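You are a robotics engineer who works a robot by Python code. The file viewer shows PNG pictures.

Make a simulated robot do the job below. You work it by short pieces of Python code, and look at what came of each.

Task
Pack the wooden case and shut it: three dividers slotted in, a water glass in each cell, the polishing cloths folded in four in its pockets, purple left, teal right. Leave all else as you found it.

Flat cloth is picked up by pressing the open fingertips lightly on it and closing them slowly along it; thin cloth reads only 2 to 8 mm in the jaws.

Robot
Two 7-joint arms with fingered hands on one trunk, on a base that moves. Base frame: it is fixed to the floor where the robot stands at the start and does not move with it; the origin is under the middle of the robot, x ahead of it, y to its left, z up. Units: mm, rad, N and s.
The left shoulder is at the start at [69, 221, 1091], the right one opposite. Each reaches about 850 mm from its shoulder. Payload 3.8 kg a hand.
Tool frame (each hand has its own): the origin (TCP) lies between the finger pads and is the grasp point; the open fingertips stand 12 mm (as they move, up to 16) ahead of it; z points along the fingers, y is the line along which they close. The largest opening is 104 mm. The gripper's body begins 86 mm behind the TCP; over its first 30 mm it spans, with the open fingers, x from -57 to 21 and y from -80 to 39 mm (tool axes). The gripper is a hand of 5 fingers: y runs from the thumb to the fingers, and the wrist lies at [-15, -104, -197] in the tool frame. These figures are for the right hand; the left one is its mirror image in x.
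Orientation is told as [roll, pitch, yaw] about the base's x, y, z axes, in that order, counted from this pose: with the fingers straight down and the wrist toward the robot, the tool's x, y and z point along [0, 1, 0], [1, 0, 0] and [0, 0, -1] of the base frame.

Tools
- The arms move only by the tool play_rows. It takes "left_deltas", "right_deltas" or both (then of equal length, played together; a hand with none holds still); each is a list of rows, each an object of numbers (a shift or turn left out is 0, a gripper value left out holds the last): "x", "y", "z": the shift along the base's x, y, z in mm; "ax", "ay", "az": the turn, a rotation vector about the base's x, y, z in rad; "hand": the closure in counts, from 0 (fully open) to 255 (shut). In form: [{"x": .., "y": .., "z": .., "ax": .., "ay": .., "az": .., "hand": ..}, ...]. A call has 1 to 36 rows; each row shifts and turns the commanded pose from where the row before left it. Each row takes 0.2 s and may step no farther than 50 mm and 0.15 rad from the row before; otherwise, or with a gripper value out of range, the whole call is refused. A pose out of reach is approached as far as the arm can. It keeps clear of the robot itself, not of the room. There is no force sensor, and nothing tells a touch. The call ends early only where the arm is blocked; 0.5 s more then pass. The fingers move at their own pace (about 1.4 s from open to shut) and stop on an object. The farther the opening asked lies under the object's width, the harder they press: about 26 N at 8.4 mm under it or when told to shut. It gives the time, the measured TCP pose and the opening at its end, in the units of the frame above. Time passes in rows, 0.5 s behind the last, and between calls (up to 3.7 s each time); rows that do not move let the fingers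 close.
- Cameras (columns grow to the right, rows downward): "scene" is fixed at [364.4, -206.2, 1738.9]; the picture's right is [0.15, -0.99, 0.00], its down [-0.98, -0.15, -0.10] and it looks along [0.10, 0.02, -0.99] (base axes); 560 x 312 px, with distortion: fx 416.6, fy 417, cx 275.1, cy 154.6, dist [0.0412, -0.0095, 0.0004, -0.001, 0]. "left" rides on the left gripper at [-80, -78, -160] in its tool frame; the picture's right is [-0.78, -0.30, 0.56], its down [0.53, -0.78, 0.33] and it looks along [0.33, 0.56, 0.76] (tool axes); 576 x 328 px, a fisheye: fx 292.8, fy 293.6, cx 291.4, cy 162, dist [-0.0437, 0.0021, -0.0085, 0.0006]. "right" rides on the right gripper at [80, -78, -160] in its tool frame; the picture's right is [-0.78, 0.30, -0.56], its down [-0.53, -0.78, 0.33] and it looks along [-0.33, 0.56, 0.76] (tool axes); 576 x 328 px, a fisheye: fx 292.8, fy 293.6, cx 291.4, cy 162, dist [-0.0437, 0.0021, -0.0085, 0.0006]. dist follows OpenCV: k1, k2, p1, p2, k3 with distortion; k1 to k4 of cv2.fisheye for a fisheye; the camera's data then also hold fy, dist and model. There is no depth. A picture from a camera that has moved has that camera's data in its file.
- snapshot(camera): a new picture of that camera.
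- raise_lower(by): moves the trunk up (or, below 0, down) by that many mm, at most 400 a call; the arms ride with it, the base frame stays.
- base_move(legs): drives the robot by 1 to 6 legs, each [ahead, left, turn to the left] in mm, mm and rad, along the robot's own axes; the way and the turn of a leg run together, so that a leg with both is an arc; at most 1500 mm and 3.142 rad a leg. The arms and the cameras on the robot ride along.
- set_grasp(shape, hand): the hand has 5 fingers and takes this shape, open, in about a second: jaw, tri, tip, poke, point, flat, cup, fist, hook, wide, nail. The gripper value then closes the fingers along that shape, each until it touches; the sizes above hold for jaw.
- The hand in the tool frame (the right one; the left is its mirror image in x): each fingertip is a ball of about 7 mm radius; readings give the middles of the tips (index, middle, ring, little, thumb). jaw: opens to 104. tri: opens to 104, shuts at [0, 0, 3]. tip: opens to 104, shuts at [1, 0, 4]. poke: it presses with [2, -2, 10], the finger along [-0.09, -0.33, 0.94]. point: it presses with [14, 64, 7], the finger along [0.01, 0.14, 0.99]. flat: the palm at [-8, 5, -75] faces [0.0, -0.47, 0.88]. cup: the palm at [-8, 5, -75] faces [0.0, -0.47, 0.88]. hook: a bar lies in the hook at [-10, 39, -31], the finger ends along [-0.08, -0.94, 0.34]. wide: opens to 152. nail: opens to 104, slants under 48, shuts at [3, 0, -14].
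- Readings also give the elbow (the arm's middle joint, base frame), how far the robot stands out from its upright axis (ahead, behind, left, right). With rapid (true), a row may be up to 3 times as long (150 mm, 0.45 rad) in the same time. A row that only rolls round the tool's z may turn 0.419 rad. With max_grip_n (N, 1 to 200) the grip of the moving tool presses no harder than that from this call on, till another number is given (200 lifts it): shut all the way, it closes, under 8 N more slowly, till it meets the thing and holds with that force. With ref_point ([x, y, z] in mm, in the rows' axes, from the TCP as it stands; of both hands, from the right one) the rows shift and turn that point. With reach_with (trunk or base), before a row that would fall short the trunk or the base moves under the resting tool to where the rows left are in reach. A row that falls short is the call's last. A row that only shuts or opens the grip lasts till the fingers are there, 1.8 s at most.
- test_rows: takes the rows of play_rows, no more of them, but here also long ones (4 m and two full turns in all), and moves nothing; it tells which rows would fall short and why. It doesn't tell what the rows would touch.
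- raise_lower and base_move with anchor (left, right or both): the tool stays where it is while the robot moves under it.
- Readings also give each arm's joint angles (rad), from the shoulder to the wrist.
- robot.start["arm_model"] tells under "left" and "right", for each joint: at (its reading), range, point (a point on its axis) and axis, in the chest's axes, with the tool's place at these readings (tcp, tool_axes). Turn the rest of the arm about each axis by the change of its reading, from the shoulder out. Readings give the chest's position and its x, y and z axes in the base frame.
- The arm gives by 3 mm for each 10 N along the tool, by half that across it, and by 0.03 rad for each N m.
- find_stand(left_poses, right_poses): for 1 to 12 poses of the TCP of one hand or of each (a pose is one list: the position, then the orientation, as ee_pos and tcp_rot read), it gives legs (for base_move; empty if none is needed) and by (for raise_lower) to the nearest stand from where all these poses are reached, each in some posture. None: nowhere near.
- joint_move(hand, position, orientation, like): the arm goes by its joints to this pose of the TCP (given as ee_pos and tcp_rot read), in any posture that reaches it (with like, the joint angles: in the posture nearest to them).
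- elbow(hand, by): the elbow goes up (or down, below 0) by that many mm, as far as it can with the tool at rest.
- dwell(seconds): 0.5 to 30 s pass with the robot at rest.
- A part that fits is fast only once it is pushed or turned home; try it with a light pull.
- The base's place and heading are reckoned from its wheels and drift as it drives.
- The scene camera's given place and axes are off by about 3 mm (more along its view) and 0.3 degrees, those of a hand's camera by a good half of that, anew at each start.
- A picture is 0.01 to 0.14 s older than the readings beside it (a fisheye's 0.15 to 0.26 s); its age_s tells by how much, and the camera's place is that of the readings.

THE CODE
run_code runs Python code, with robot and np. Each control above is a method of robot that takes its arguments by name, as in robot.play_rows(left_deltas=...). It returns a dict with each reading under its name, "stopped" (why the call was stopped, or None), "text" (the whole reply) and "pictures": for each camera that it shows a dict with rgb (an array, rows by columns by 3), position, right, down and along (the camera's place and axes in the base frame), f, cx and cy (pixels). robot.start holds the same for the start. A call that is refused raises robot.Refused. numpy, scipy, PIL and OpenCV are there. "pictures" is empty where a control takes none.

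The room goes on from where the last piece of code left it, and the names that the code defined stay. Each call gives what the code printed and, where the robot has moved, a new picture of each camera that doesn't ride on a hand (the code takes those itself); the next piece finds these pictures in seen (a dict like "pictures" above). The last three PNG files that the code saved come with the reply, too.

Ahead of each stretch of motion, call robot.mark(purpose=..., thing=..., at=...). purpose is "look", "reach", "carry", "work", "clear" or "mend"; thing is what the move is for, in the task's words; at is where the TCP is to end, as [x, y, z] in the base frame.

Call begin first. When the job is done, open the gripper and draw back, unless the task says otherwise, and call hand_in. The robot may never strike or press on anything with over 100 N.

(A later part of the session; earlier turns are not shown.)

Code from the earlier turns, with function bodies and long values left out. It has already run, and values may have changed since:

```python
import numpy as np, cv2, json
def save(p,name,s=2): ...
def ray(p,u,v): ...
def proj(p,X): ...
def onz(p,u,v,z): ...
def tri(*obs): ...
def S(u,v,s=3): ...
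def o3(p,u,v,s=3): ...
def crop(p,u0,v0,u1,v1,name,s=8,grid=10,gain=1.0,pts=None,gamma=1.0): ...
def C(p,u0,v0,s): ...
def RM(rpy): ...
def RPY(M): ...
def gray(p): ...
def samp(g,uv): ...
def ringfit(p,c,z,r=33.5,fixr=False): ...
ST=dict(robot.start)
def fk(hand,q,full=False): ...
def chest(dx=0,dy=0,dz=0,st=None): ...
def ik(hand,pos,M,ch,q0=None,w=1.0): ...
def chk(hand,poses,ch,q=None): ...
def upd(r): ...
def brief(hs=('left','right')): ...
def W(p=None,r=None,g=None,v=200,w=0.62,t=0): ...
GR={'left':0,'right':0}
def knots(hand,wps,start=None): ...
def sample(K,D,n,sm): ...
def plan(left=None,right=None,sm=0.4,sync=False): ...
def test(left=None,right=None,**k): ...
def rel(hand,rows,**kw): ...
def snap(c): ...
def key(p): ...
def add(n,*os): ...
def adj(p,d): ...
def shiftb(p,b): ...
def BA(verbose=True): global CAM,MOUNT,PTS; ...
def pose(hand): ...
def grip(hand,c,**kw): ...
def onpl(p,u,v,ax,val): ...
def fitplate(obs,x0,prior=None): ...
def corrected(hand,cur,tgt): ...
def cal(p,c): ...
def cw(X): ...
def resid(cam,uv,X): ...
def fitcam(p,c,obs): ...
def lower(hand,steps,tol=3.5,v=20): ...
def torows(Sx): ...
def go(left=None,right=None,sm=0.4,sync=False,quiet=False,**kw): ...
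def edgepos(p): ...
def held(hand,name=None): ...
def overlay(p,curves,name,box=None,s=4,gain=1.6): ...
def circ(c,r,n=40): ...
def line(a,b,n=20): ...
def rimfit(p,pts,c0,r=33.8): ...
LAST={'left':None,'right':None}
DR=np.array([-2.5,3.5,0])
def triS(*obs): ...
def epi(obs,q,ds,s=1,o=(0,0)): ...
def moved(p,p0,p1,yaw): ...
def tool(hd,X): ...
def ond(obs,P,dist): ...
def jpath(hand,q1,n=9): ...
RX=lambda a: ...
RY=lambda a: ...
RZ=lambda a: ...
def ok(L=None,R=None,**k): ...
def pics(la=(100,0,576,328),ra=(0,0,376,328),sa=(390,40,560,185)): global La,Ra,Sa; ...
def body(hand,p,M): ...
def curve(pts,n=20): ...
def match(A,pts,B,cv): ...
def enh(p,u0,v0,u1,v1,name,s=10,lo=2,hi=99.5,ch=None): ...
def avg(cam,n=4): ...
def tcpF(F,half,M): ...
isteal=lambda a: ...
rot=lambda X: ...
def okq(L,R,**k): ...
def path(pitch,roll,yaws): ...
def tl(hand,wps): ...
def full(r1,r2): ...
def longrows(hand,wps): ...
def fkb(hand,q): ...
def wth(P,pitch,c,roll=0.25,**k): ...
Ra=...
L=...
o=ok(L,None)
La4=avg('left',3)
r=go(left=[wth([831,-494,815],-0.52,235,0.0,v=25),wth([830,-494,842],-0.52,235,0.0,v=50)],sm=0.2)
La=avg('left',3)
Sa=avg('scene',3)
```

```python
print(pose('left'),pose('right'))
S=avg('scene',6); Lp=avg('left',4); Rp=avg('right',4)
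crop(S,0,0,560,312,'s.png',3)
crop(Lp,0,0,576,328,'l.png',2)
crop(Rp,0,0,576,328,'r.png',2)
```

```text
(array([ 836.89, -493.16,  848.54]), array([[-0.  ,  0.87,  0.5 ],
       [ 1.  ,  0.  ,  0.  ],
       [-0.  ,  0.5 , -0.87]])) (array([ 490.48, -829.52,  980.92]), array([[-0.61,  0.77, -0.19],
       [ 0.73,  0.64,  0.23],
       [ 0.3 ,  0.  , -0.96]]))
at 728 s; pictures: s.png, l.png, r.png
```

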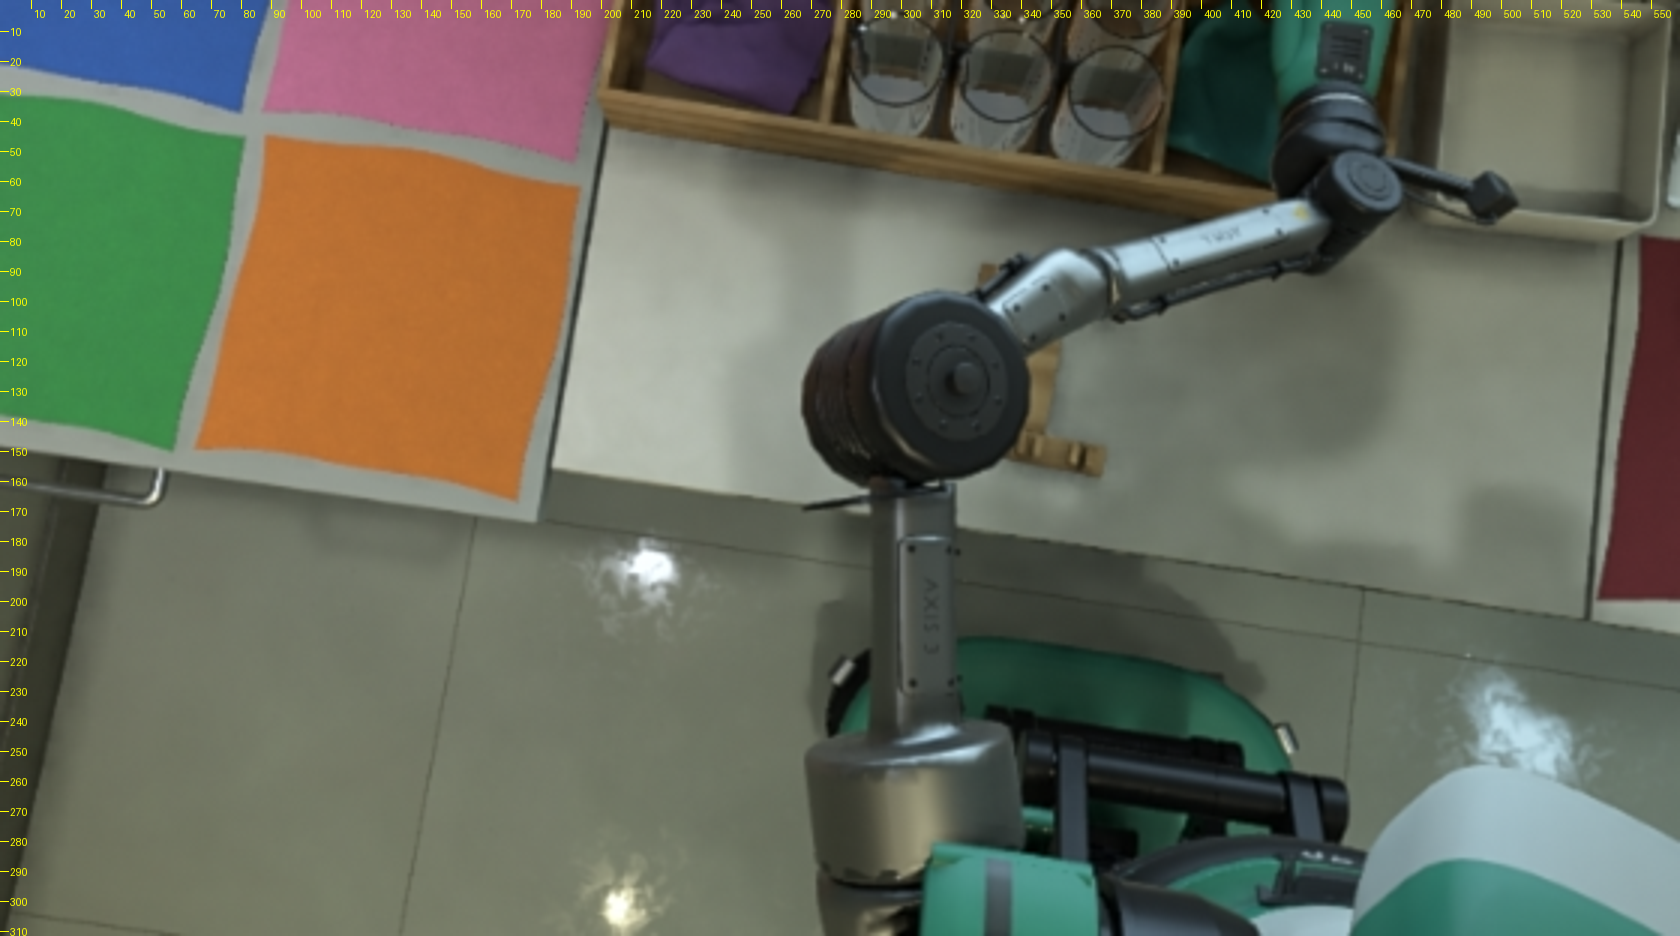

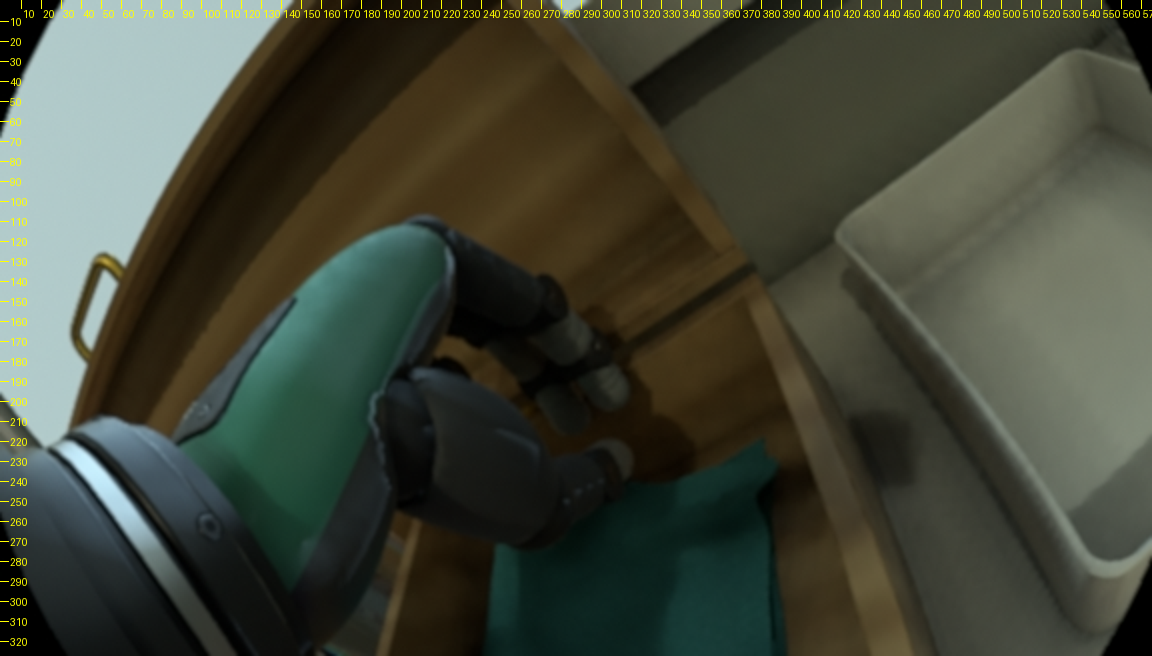

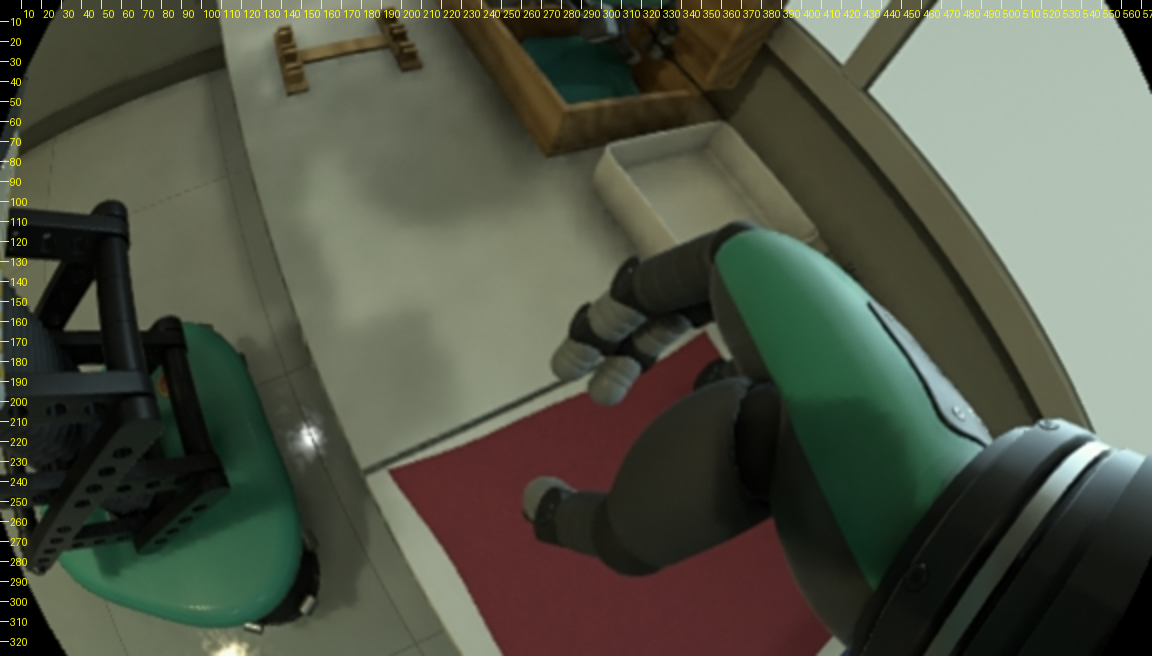

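```python
print(ST['left_fingertips']); print(ST['right_fingertips'])
print([k for k in ST.keys()])
La0=Lp
crop(Lp,20,110,90,200,'h.png',10)
H=np.array([877.,-265,841.5])
def bar(phi,rad=200,off=20):
    # phi: lid opening angle
    return H+np.array([-rad*np.cos(phi)+off*np.sin(phi),0,rad*np.sin(phi)+off*np.cos(phi)])
print(bar(np.radians(95)),bar(0))
for p0,p1 in [(-0.2,-1.0),(-0.3,-0.9),(-0.35,-0.8),(-0.3,-1.1)]:
    wps=[((837,-492,880),(0,-0.52,0)),((790,-440,950),(0,-0.5,0)),((830,-300,1080),(0,-0.4,0)),(bar(np.radians(95))+[-10,0,35],(0,p0,0))]
    for k in range(0,7):
        f=k/6; wps.append((bar(np.radians(95)*(1-f)),(0,p0+(p1-p0)*f,0)))
    print(p0,p1,tl('left',wps))
```

```text
[[-8.9, 10.9, 3.8], [9.2, 10.7, 3.7], [25.7, -7.1, -56.2], [35.8, -7.7, -61.9], [0.1, -12.4, 1.0]]
[[8.5, 24.9, 3.9], [-9.0, 25.0, 3.4], [-25.0, -6.7, -56.3], [-37.1, -9.3, -62.1], [0.4, -26.0, 2.5]]
['stopped', 'text', 'time_s', 'left_ee_pos', 'left_tcp_rot', 'left_width', 'left_shape', 'left_fingertips', 'left_joint angles', 'left_elbow', 'right_ee_pos', 'right_tcp_rot', 'right_width', 'right_shape', 'right_fingertips', 'right_joint angles', 'right_elbow', 'trunk travel left (down, up)', 'robot x, y, heading', 'stands out', 'chest position', 'chest axes', 'pictures', 'arm_model', "left joints allow a turn about the tool's z of", "right joints allow a turn about the tool's z of", 'left hand out of reach, approached as far as the arm can', 'right hand out of reach, approached as far as the arm can']
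[ 914.36 -265.   1039.  ] [ 677.  -265.   861.5]
-0.2 -1.0 ['every row is in reach']
-0.3 -0.9 ['every row is in reach']
-0.35 -0.8 ['every row is in reach']
-0.3 -1.1 ['every row is in reach']
at 728 s; pictures: scene, h.png
```

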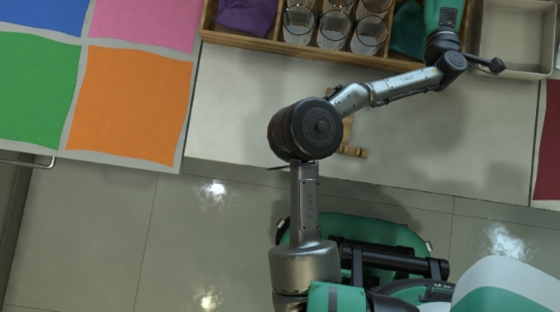

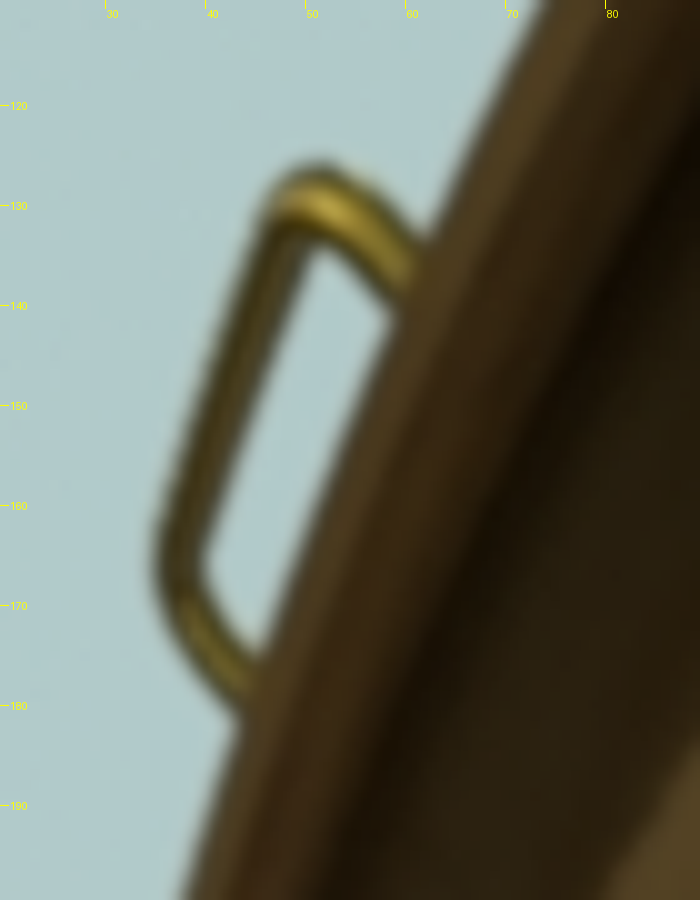

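```python
def virt(pos,rpy):
    p=dict(La0); P0,M0=np.array(ST['left_ee_pos']),RM(ST['left_tcp_rot']); M=RM(rpy); D=M@M0.T
    p['position']=np.array(pos)+D@(La0['position']-P0)
    for k in ['right','down','along']: p[k]=D@La0[k]
    return p
pts=[(735,-400,795),(735,-530,795),(855,-400,815),(855,-530,800),(914,-222,1045),(916,-311,1045)]
for pos,r in [((780,-440,930),(0,-0.35,0)),((770,-420,930),(0,-0.2,0)),((760,-430,940),(0,-0.1,0)),((780,-400,960),(0,-0.2,0)),((820,-330,1050),(0,-0.3,0)),((890,-265,1085),(0,-0.3,0))]:
    print(pos,r,proj(virt(pos,r),pts).round(0).tolist())
```

```text
(780, -440, 930) (0, -0.35, 0) [[355.0, 331.0], [479.0, 270.0], [325.0, 230.0], [429.0, 177.0], [96.0, 164.0], [127.0, 120.0]]
(770, -420, 930) (0, -0.2, 0) [[368.0, 298.0], [484.0, 234.0], [329.0, 199.0], [429.0, 143.0], [87.0, 150.0], [119.0, 101.0]]
(760, -430, 940) (0, -0.1, 0) [[358.0, 283.0], [466.0, 222.0], [317.0, 188.0], [413.0, 134.0], [81.0, 154.0], [111.0, 105.0]]
(780, -400, 960) (0, -0.2, 0) [[398.0, 301.0], [504.0, 239.0], [357.0, 207.0], [452.0, 153.0], [111.0, 159.0], [149.0, 109.0]]
(820, -330, 1050) (0, -0.3, 0) [[480.0, 322.0], [561.0, 263.0], [446.0, 242.0], [522.0, 193.0], [208.0, 195.0], [271.0, 147.0]]
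(890, -265, 1085) (0, -0.3, 0) [[536.0, 339.0], [601.0, 278.0], [509.0, 266.0], [573.0, 214.0], [282.0, 237.0], [371.0, 183.0]]
at 728 s; pictures: none, as the robot has not moved
```

```python
robot.mark(purpose='reach',thing='lid handle of the case',at=[795,-400,965])
L=[W((835,-492,880),(0,-0.5,0),235,v=130),W((795,-400,965),(0,-0.27,0),140,v=200)]
if ok(L): go(left=L)
Lb=avg('left',5); S=avg('scene',5); Rp=avg('right',4)
crop(Lb,0,0,576,328,'l.png',2)
crop(Lb,320,130,540,328,'l2.png',5,gain=1.6)
crop(S,190,0,490,90,'s.png',5,gain=1.3)
```

```text
left [796.9, -400.9, 963.5] [-0.004, -0.268, 0.005] w 45.9 q [2.15, 0.6, -1.95, 1.63, 0.99, -0.97, 1.31] el [428.2, -137.3, 1172.0]
t 729.5 stopped None chest [148.8, -502.7, 1098.1]
at 730 s; pictures: scene, l.png, l2.png, s.png
```

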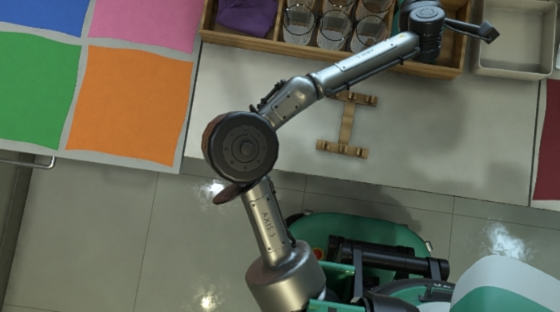

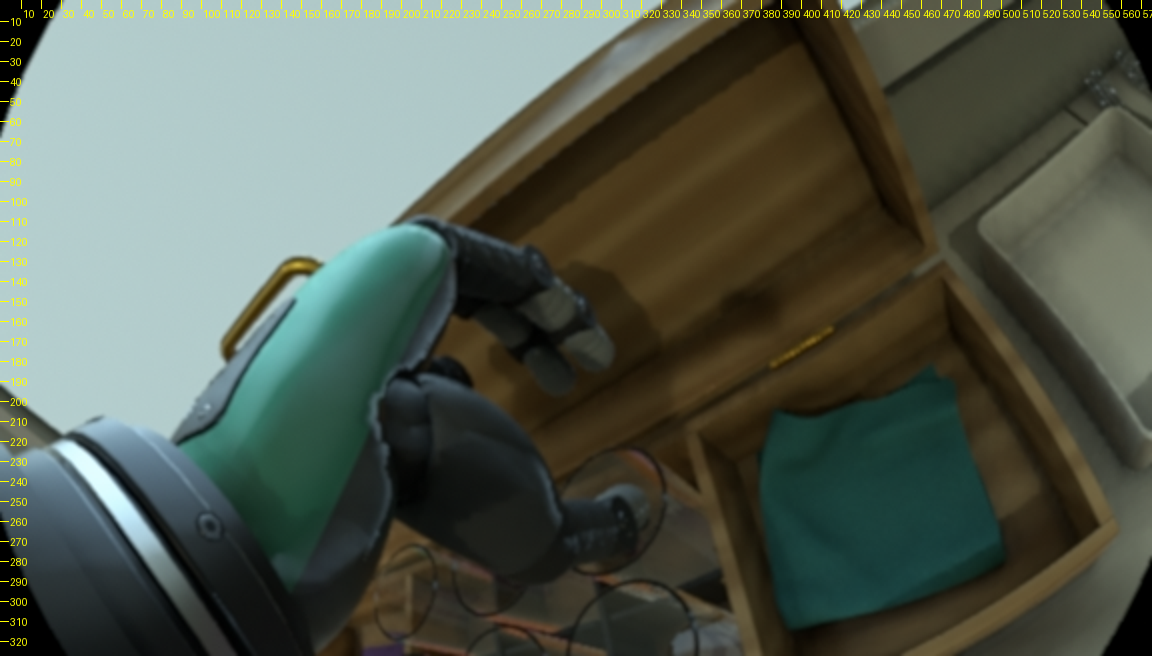

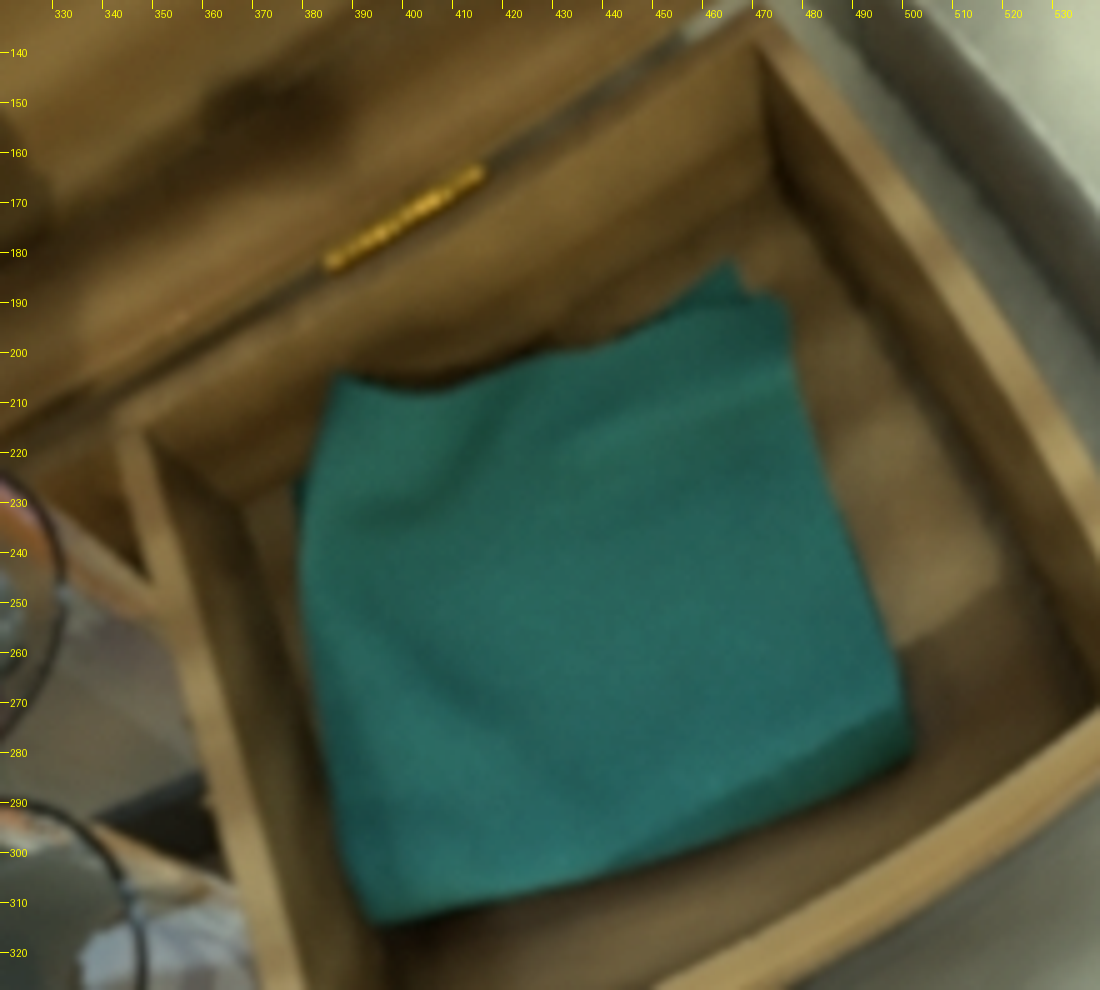

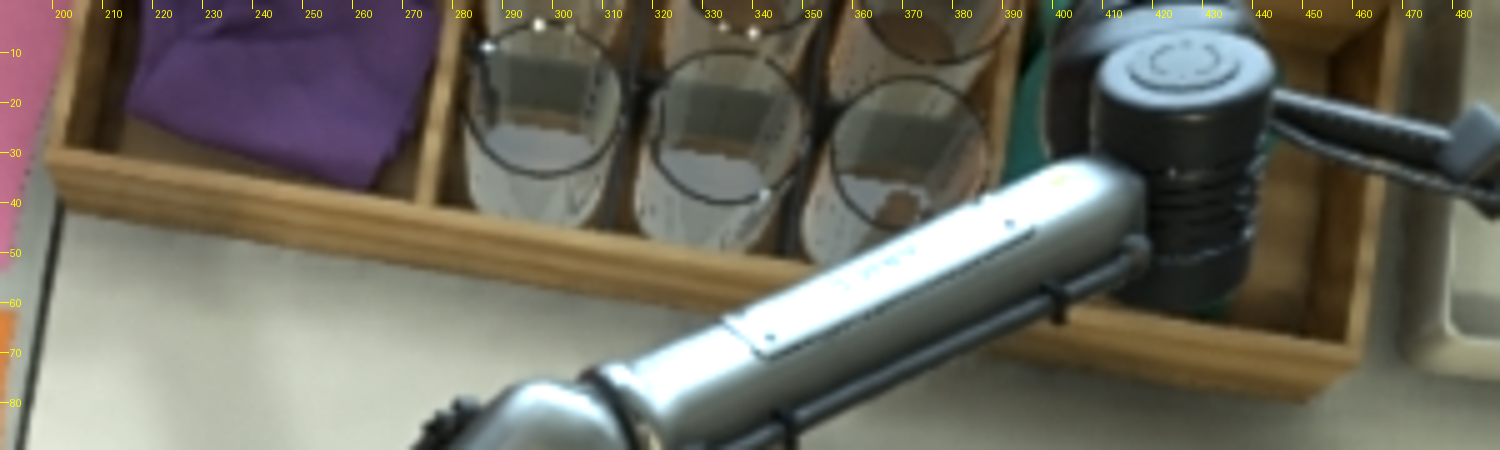

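```python
crop(Lb,100,115,180,195,'h.png',11,gain=1.2)
crop(La0,20,110,90,200,'h0.png',10,gain=1.2)
for a,b in [((49,129),(148,131.5)),((37,167),(113,175))]:
    print(tri((La0,*a),(Lb,*b)))
print(onz(Lb,385,182,841.5),onz(Lb,416,164,841.5))
for u,v in [(394,314),(503,280),(478,192),(465,181),(387,204)]: print(onz(Lb,u,v,792).round(0))
```

```text
(array([ 898.3, -309.4, 1048.8]), [1.9, 1.9])
(array([ 900.6, -227.9, 1047.9]), [2.6, 2.6])
[ 874.66 -445.35  841.5 ] [ 872.48 -485.16  841.5 ]
[ 748. -392.  792.]
[ 723. -511.  792.]
[ 827. -533.  792.]
[ 849. -527.  792.]
[ 881. -429.  792.]
at 730 s; pictures: h.png, h0.png
```

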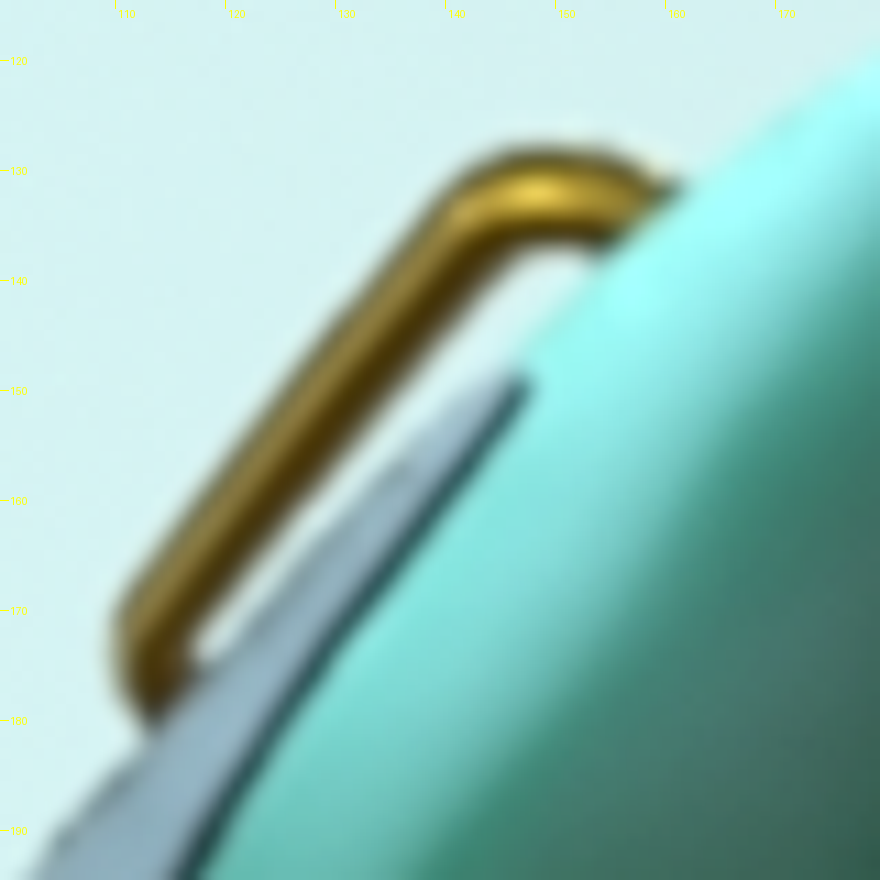

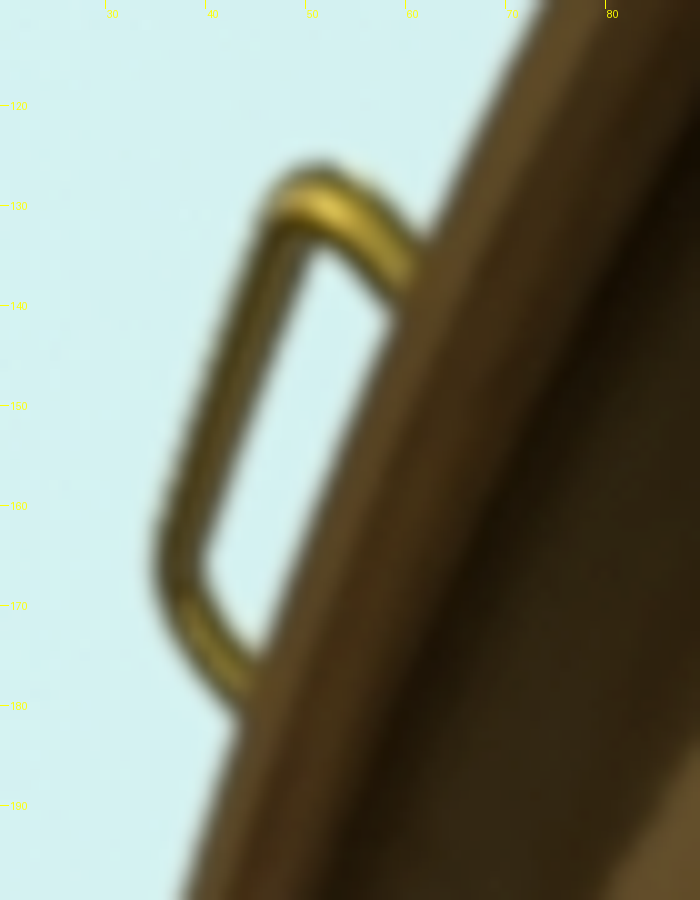

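```python
robot.mark(purpose='reach',thing='lid handle of the case',at=[880,-268,1085])
L=[W((820,-325,1065),(0,-0.27,0),140,v=200),W((880,-268,1088),(0,-0.25,0),140,v=160)]
if ok(L): go(left=L)
Lc=avg('left',5); S=avg('scene',5)
crop(Lc,0,0,576,328,'l.png',2)
crop(Lc,240,150,420,290,'l2.png',6,gain=1.4)
crop(S,190,0,490,90,'s.png',5,gain=1.3)
```

```text
left [877.9, -268.6, 1089.3] [0.004, -0.246, -0.002] w 47.0 q [2.21, 0.59, -1.82, 1.04, 1.46, -0.94, 0.54] el [426.0, -143.0, 1188.9]
t 731.6 stopped None chest [148.8, -502.8, 1098.4]
at 732 s; pictures: scene, l.png, l2.png, s.png
```

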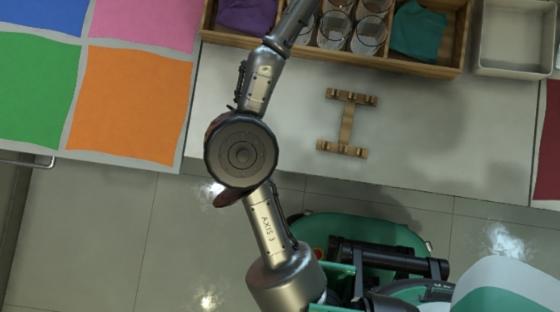

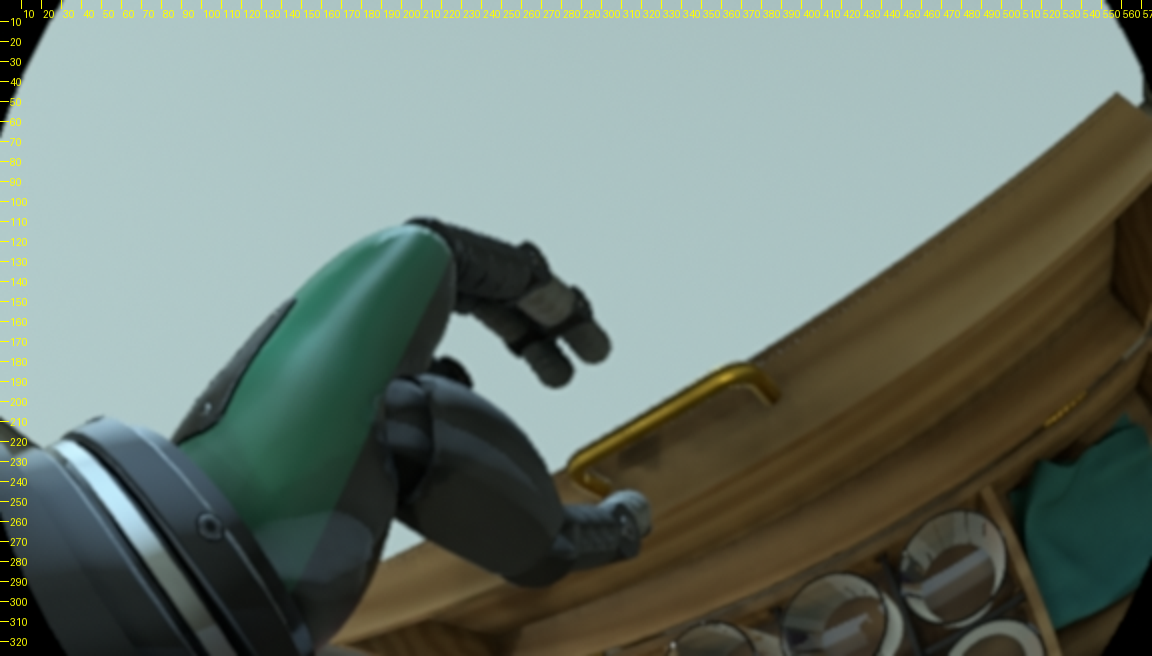

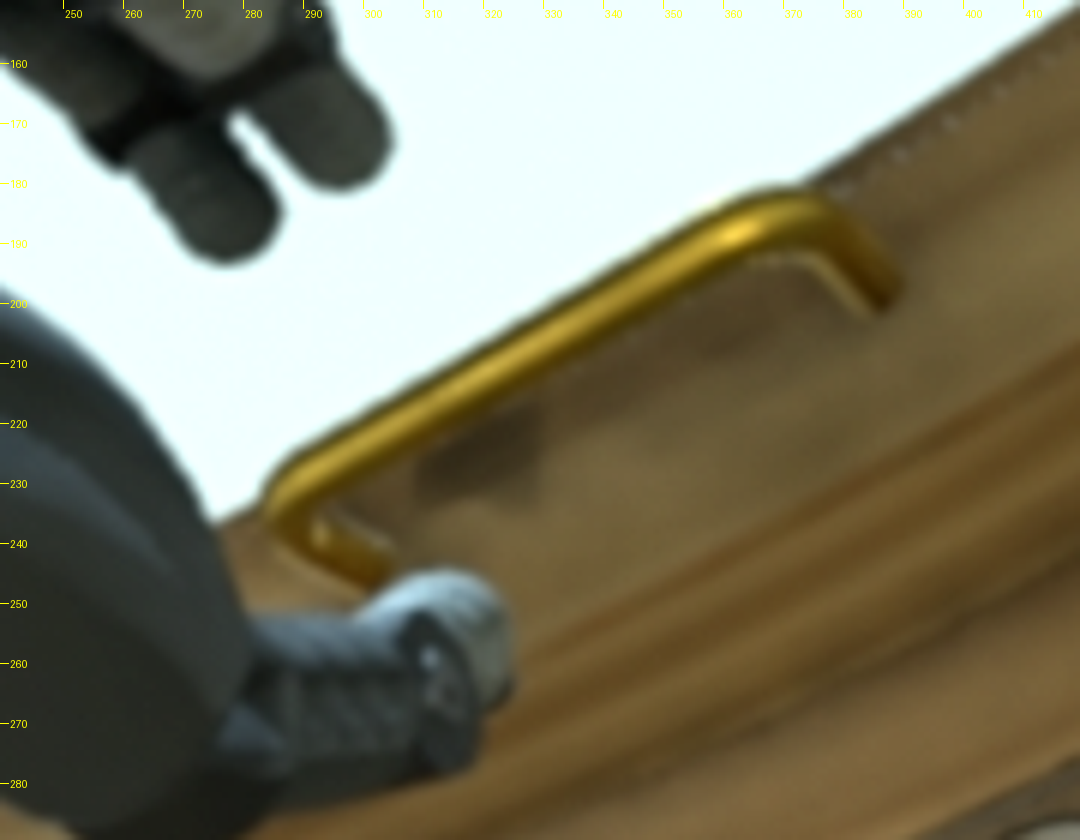

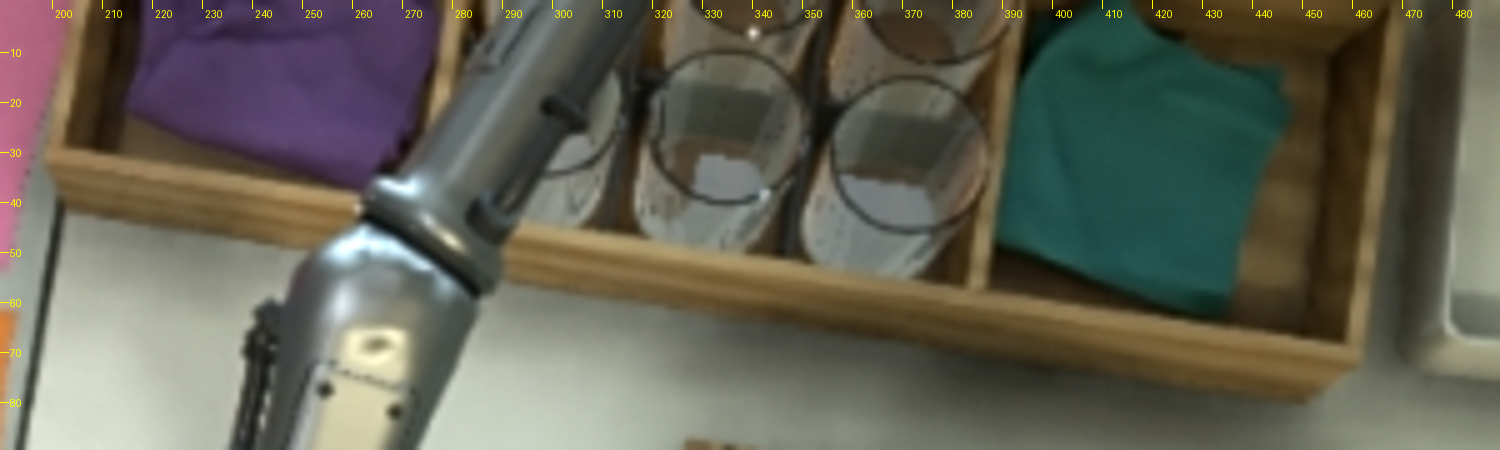

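```python
def plane(p,uv):
    D=np.array([ray(p,u,v)[1] for u,v in uv]); n=np.linalg.svd(D)[2][-1]; return n,n@p['position']
P=[plane(Lc,[(292,229),(325,208.5),(358,188.5)]),plane(Lb,[(114,171),(127,152.5),(141,135.5)]),plane(La0,[(38,162),(43,146.5),(48.3,132)])]
for y in [-235,-268,-300]:
    for idx in [(0,1),(0,2),(0,1,2)]:
        A=np.array([[P[i][0][0],P[i][0][2]] for i in idx]); b=np.array([P[i][1]-P[i][0][1]*y for i in idx])
        print(y,idx,np.linalg.lstsq(A,b,rcond=None)[0].round(1))
print(tri((Lb,148,131.5),(Lc,371,185.5)),tri((Lb,113,175),(Lc,287,233)))
print('post foot',[onz(Lc,386,198,z).round(1) for z in (1012,1016,1020)])
crop(Lc,500,20,576,230,'l2.png',5,gain=1.5)
crop(Lb,370,0,490,200,'l3.png',5,gain=1.5)
print(tri((Lb,385,182),(Lc,523,212)),tri((Lb,416,164),(Lc,542,197)))
```

```text
-235 (0, 1) [ 900.3 1048.9]
-235 (0, 2) [ 900.3 1048.8]
-235 (0, 1, 2) [ 900.3 1048.8]
-268 (0, 1) [ 900.2 1049.6]
-268 (0, 2) [ 900.5 1049.2]
-268 (0, 1, 2) [ 900.5 1049.3]
-300 (0, 1) [ 900.1 1050.3]
-300 (0, 2) [ 900.7 1049.6]
-300 (0, 1, 2) [ 900.7 1049.8]
(array([ 895.2, -311.5, 1049.2]), [1.6, 1.6]) (array([ 898.7, -228.7, 1047.5]), [1.5, 1.5])
post foot [array([ 904.3, -312.9, 1012. ]), array([ 901.7, -313.5, 1016. ]), array([ 899. , -314.2, 1020. ])]
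(array([ 869.2, -447.7,  850.6]), [1.7, 1.7]) (array([ 870.1, -485.7,  845.6]), [0.9, 0.9])
at 732 s; pictures: l2.png, l3.png
```

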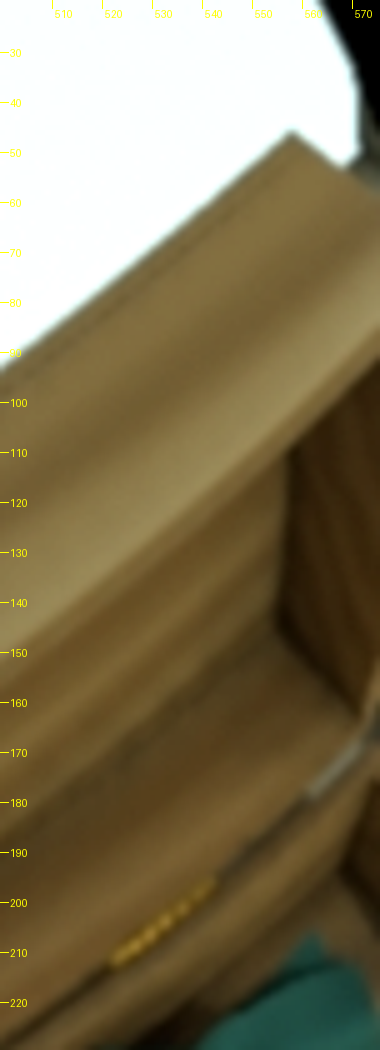

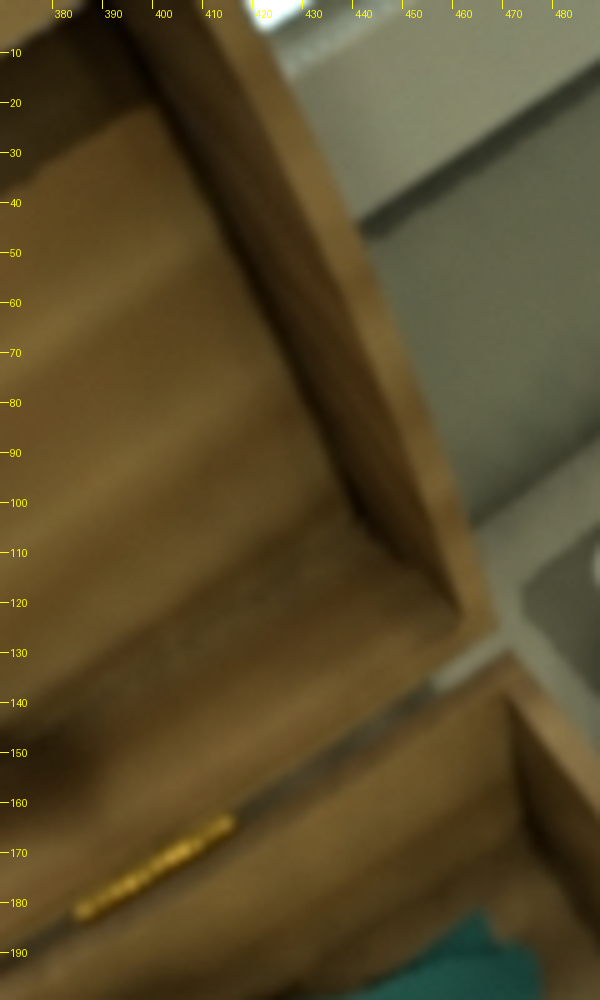

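```python
crop(Lb,180,0,420,130,'l3.png',5,gain=1.5)
crop(Lc,160,170,460,328,'l2.png',4,gain=1.5)
crop(La0,30,0,330,230,'l4.png',4,gain=1.8)
```

```text
at 732 s; pictures: l3.png, l2.png, l4.png
```

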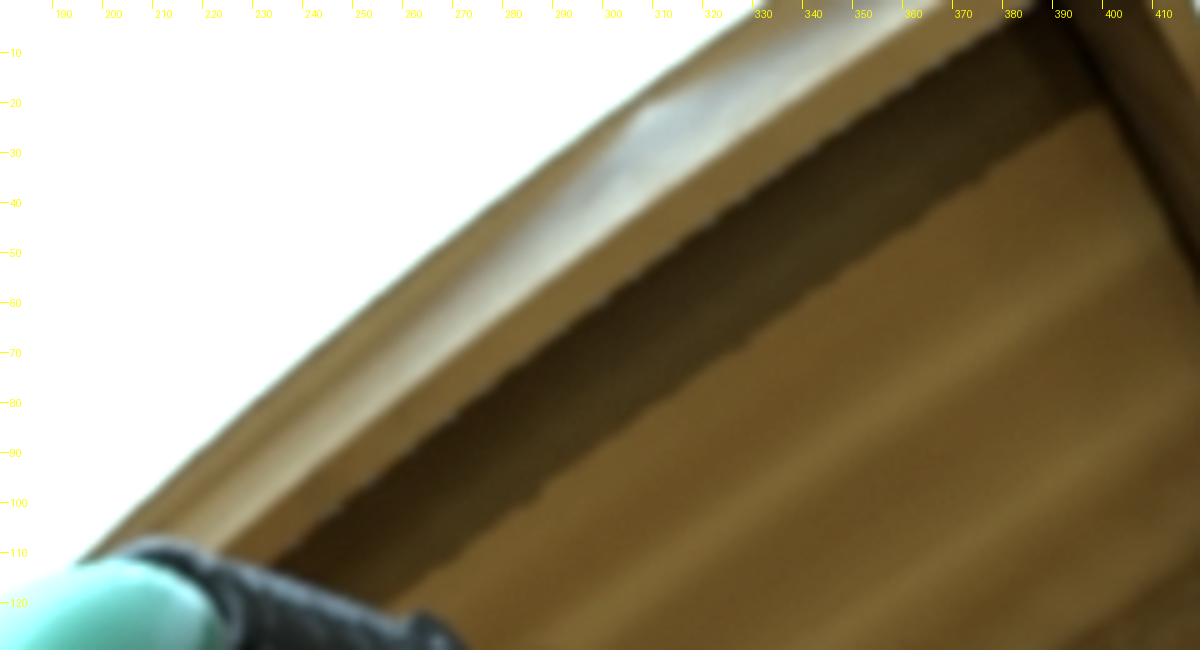

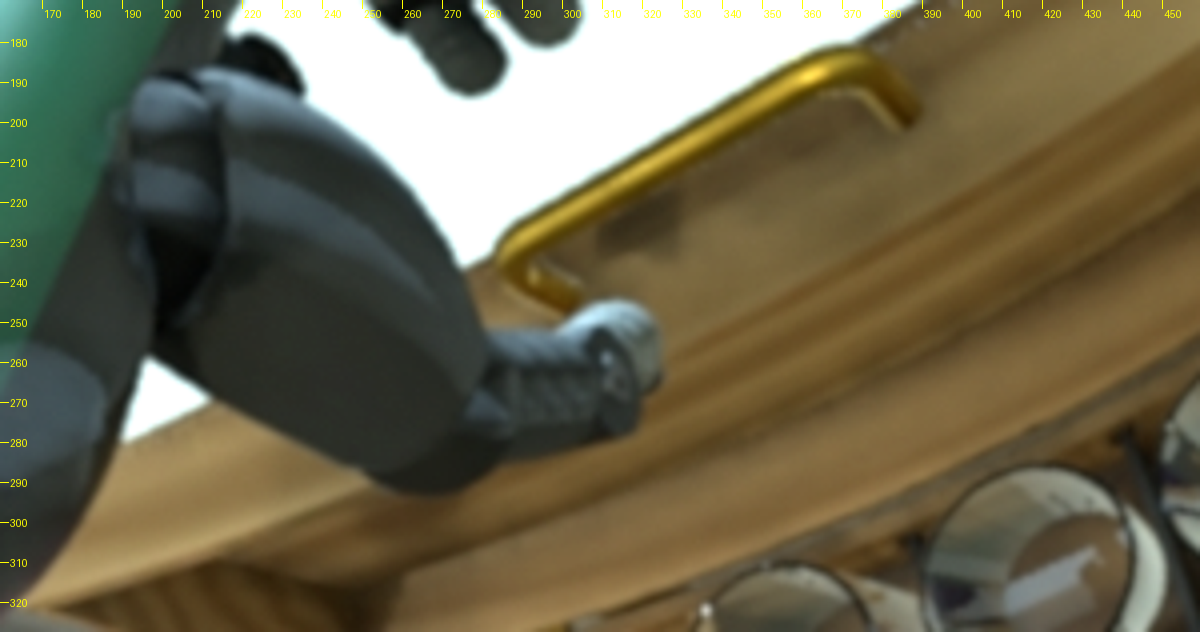

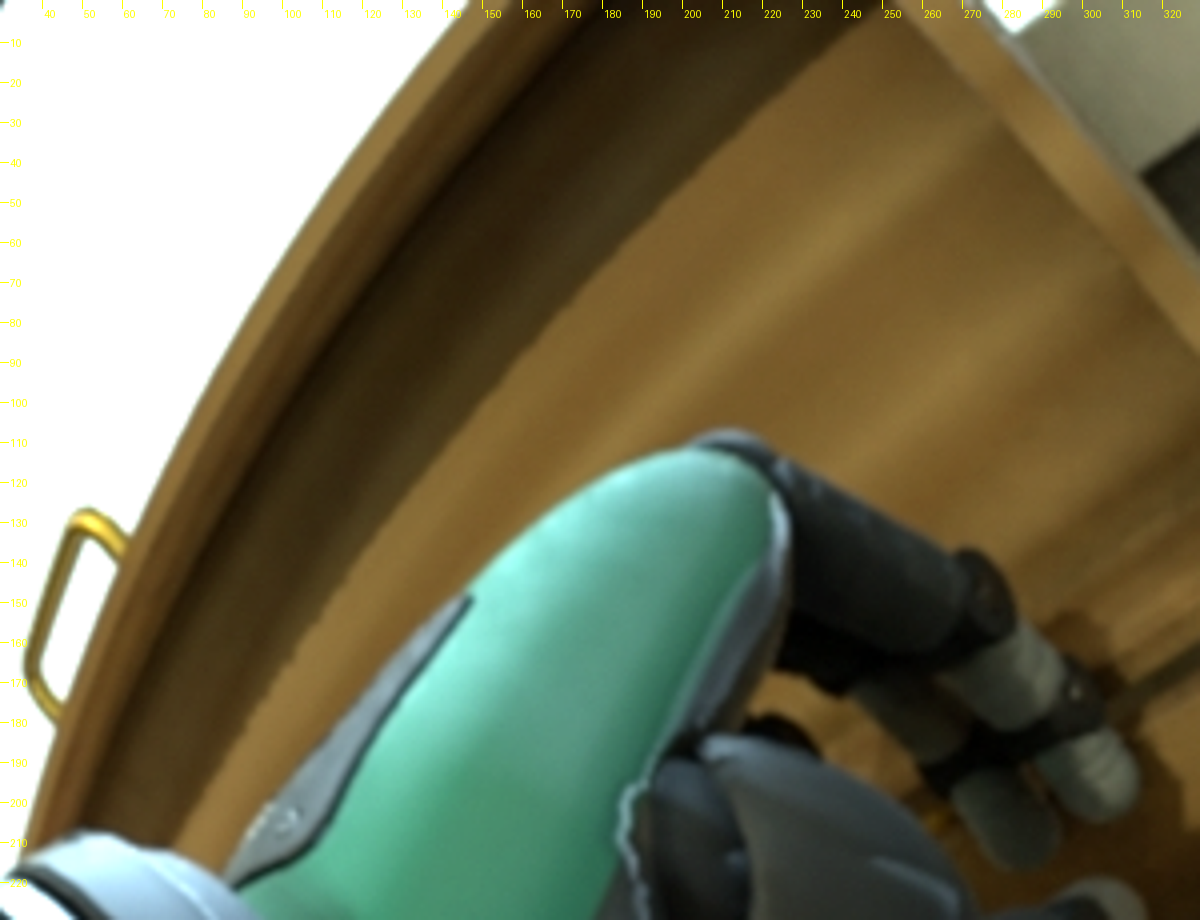

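```python
def line(Ps,ys=(-200,-270,-400,-500)):
    for y in ys:
        A=np.array([[q[0][0],q[0][2]] for q in Ps]); b=np.array([q[1]-q[0][1]*y for q in Ps])
        x=np.linalg.lstsq(A,b,rcond=None)[0]; print(y,x.round(1),(A@x-b).round(1))
print('far'); line([plane(Lc,[(375,179),(420,151),(500,93),(558,45),(191,280)]),plane(Lb,[(196,112),(260,56),(330,1)])])
print('near'); line([plane(Lc,[(500,147),(557,106),(326,258),(400,212),(170,321)]),plane(Lb,[(225,111),(290,57),(365,2)]),plane(La0,[(44,181),(62,135),(100,62),(146,0)])])
print('hinge gap'); line([plane(Lc,[(305,326),(380,299),(523,212),(542,197),(565,175)]),plane(Lb,[(385,182),(416,164),(462,134),(325,213)]),plane(La0,[(315,175),(345,154),(375,136)])])
# case front rim from the scene
for u,v in [(200,31),(275,41),(386,58),(459,69)]: print((onz(S,u,v,838.5)+DR).round(1))
```

```text
far
-200 [ 926.5 1016.6] [ 0. -0.]
-270 [ 924.9 1017.6] [0. 0.]
-400 [ 921.9 1019.5] [ 0. -0.]
-500 [ 919.6 1021. ] [ 0. -0.]
near
-200 [ 877.2 1017.9] [-1.6  2.3  1.5]
-270 [ 876.5 1018.6] [-1.4  2.   1.2]
-400 [ 875.1 1020. ] [-0.9  1.2  0.8]
-500 [ 874. 1021.] [-0.5  0.7  0.4]
hinge gap
-200 [875.  851.1] [ 3.2  5.6 -2.9]
-270 [873.7 850.3] [ 2.3  4.  -2.1]
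-400 [871.4 848.7] [ 0.6  1.  -0.5]
-500 [869.7 847.5] [-0.8 -1.3  0.7]
[705.9  25.6 838.5]
[ 708.3 -143.8  838.5]
[ 705.7 -392.8  838.5]
[ 703.7 -553.2  838.5]
at 732 s; pictures: none, as the robot has not moved
```

```python
B0=np.array([900.4,-270,1049.3]); HG=np.array([876.,-270,842.])
zt=lambda p: RM((0,p,0))[:,2]
robot.mark(purpose='reach',thing='lid handle of the case',at=(B0+2*zt(-0.25)).round(0).tolist())
L=[W(B0-22*zt(-0.25),(0,-0.25,0),145,v=110),W(B0+2*zt(-0.25),(0,-0.25,0),160,v=70)]
if ok(L):
    go(left=L)
    Ld=avg('left',3)
    print(tool('left',B0),ST['left_fingertips'])
    crop(Ld,220,130,400,290,'l2.png',6,gain=1.4,pts=proj(Ld,[B0+[0,d,0] for d in (-35,-20,0,20,35)]))
```

```text
left [901.6, -271.8, 1048.7] [0.004, -0.248, -0.002] w 37.2 q [2.11, 0.53, -1.82, 0.95, 1.44, -0.87, 0.52] el [441.5, -157.7, 1171.7]
t 733.1 stopped None chest [148.7, -502.7, 1098.4]
[ 1.8 -1.  -0.9] [[-8.4, 28.0, 4.4], [9.2, 26.1, 3.8], [24.7, -7.1, -55.0], [35.8, -7.7, -61.9], [0.4, -26.8, 2.5]]
at 733 s; pictures: scene, l2.png
```

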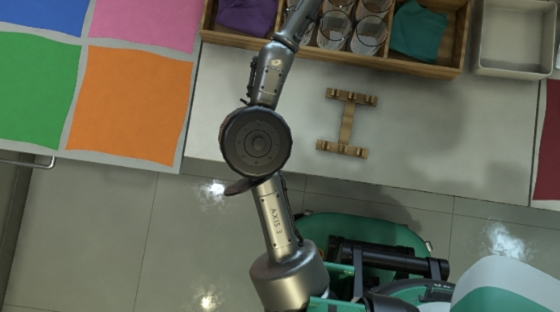

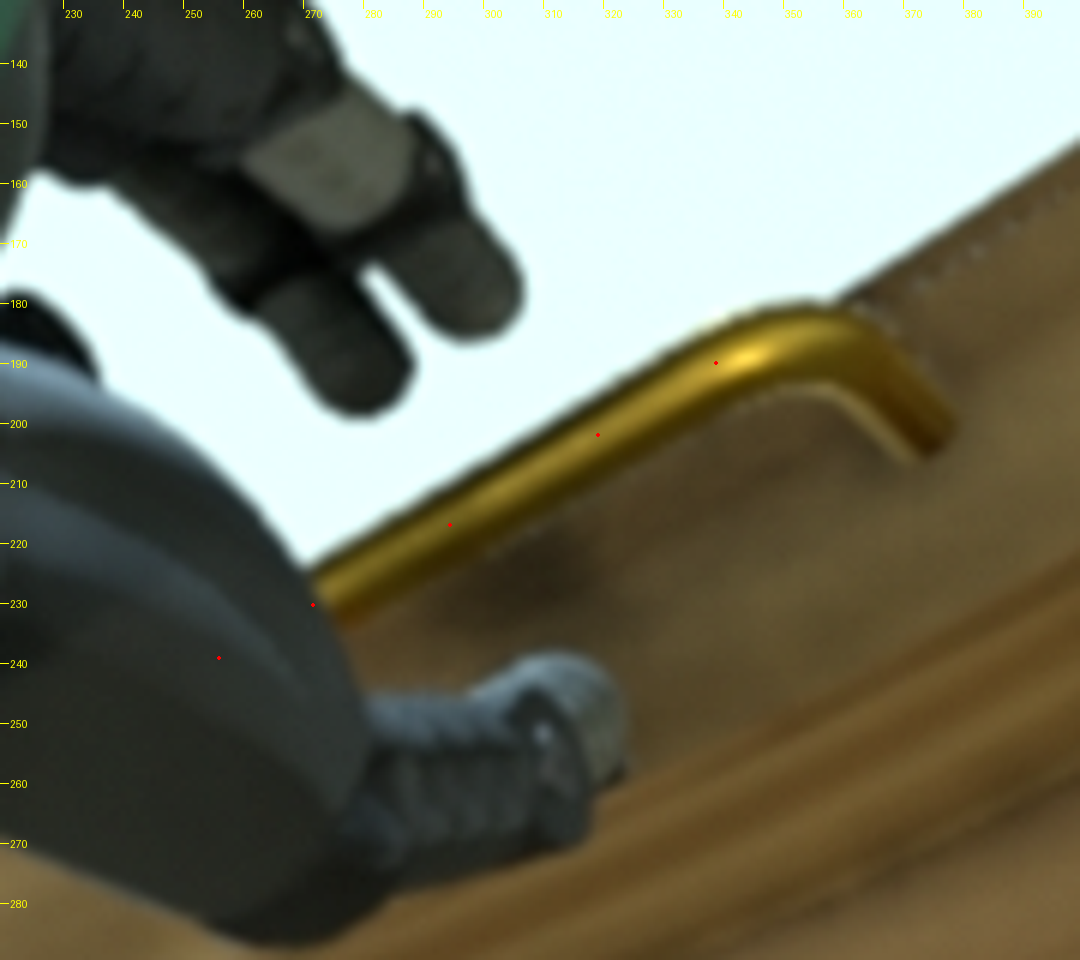

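```python
d=2.0*zt(-0.25)
r=robot.play_rows(left_deltas=[{'x':float(d[0]),'z':float(d[2]),'hand':190},{'hand':255}],max_grip_n=15)
ST.update(r); LAST['left']=None; GR['left']=255
print(r['stopped'],ST['left_ee_pos'],ST['left_tcp_rot'],ST['left_width'],ST['left_fingertips'])
Le=avg('left',3)
print(tool('left',B0))
crop(Le,220,130,400,290,'l2.png',6,gain=1.4,pts=proj(Le,[B0+[0,d,0] for d in (-35,-20,0,20,35)]))
```

```text
None [903.5, -270.0, 1044.7] [0.004, -0.246, -0.002] 3.3 [[-9.4, 7.3, 4.0], [9.4, 8.6, 3.0], [25.4, -7.0, -59.7], [35.7, -8.4, -66.7], [-0.3, -8.9, 2.5]]
[ 0.  -1.9 -5.2]
at 735 s; pictures: scene, l2.png
```

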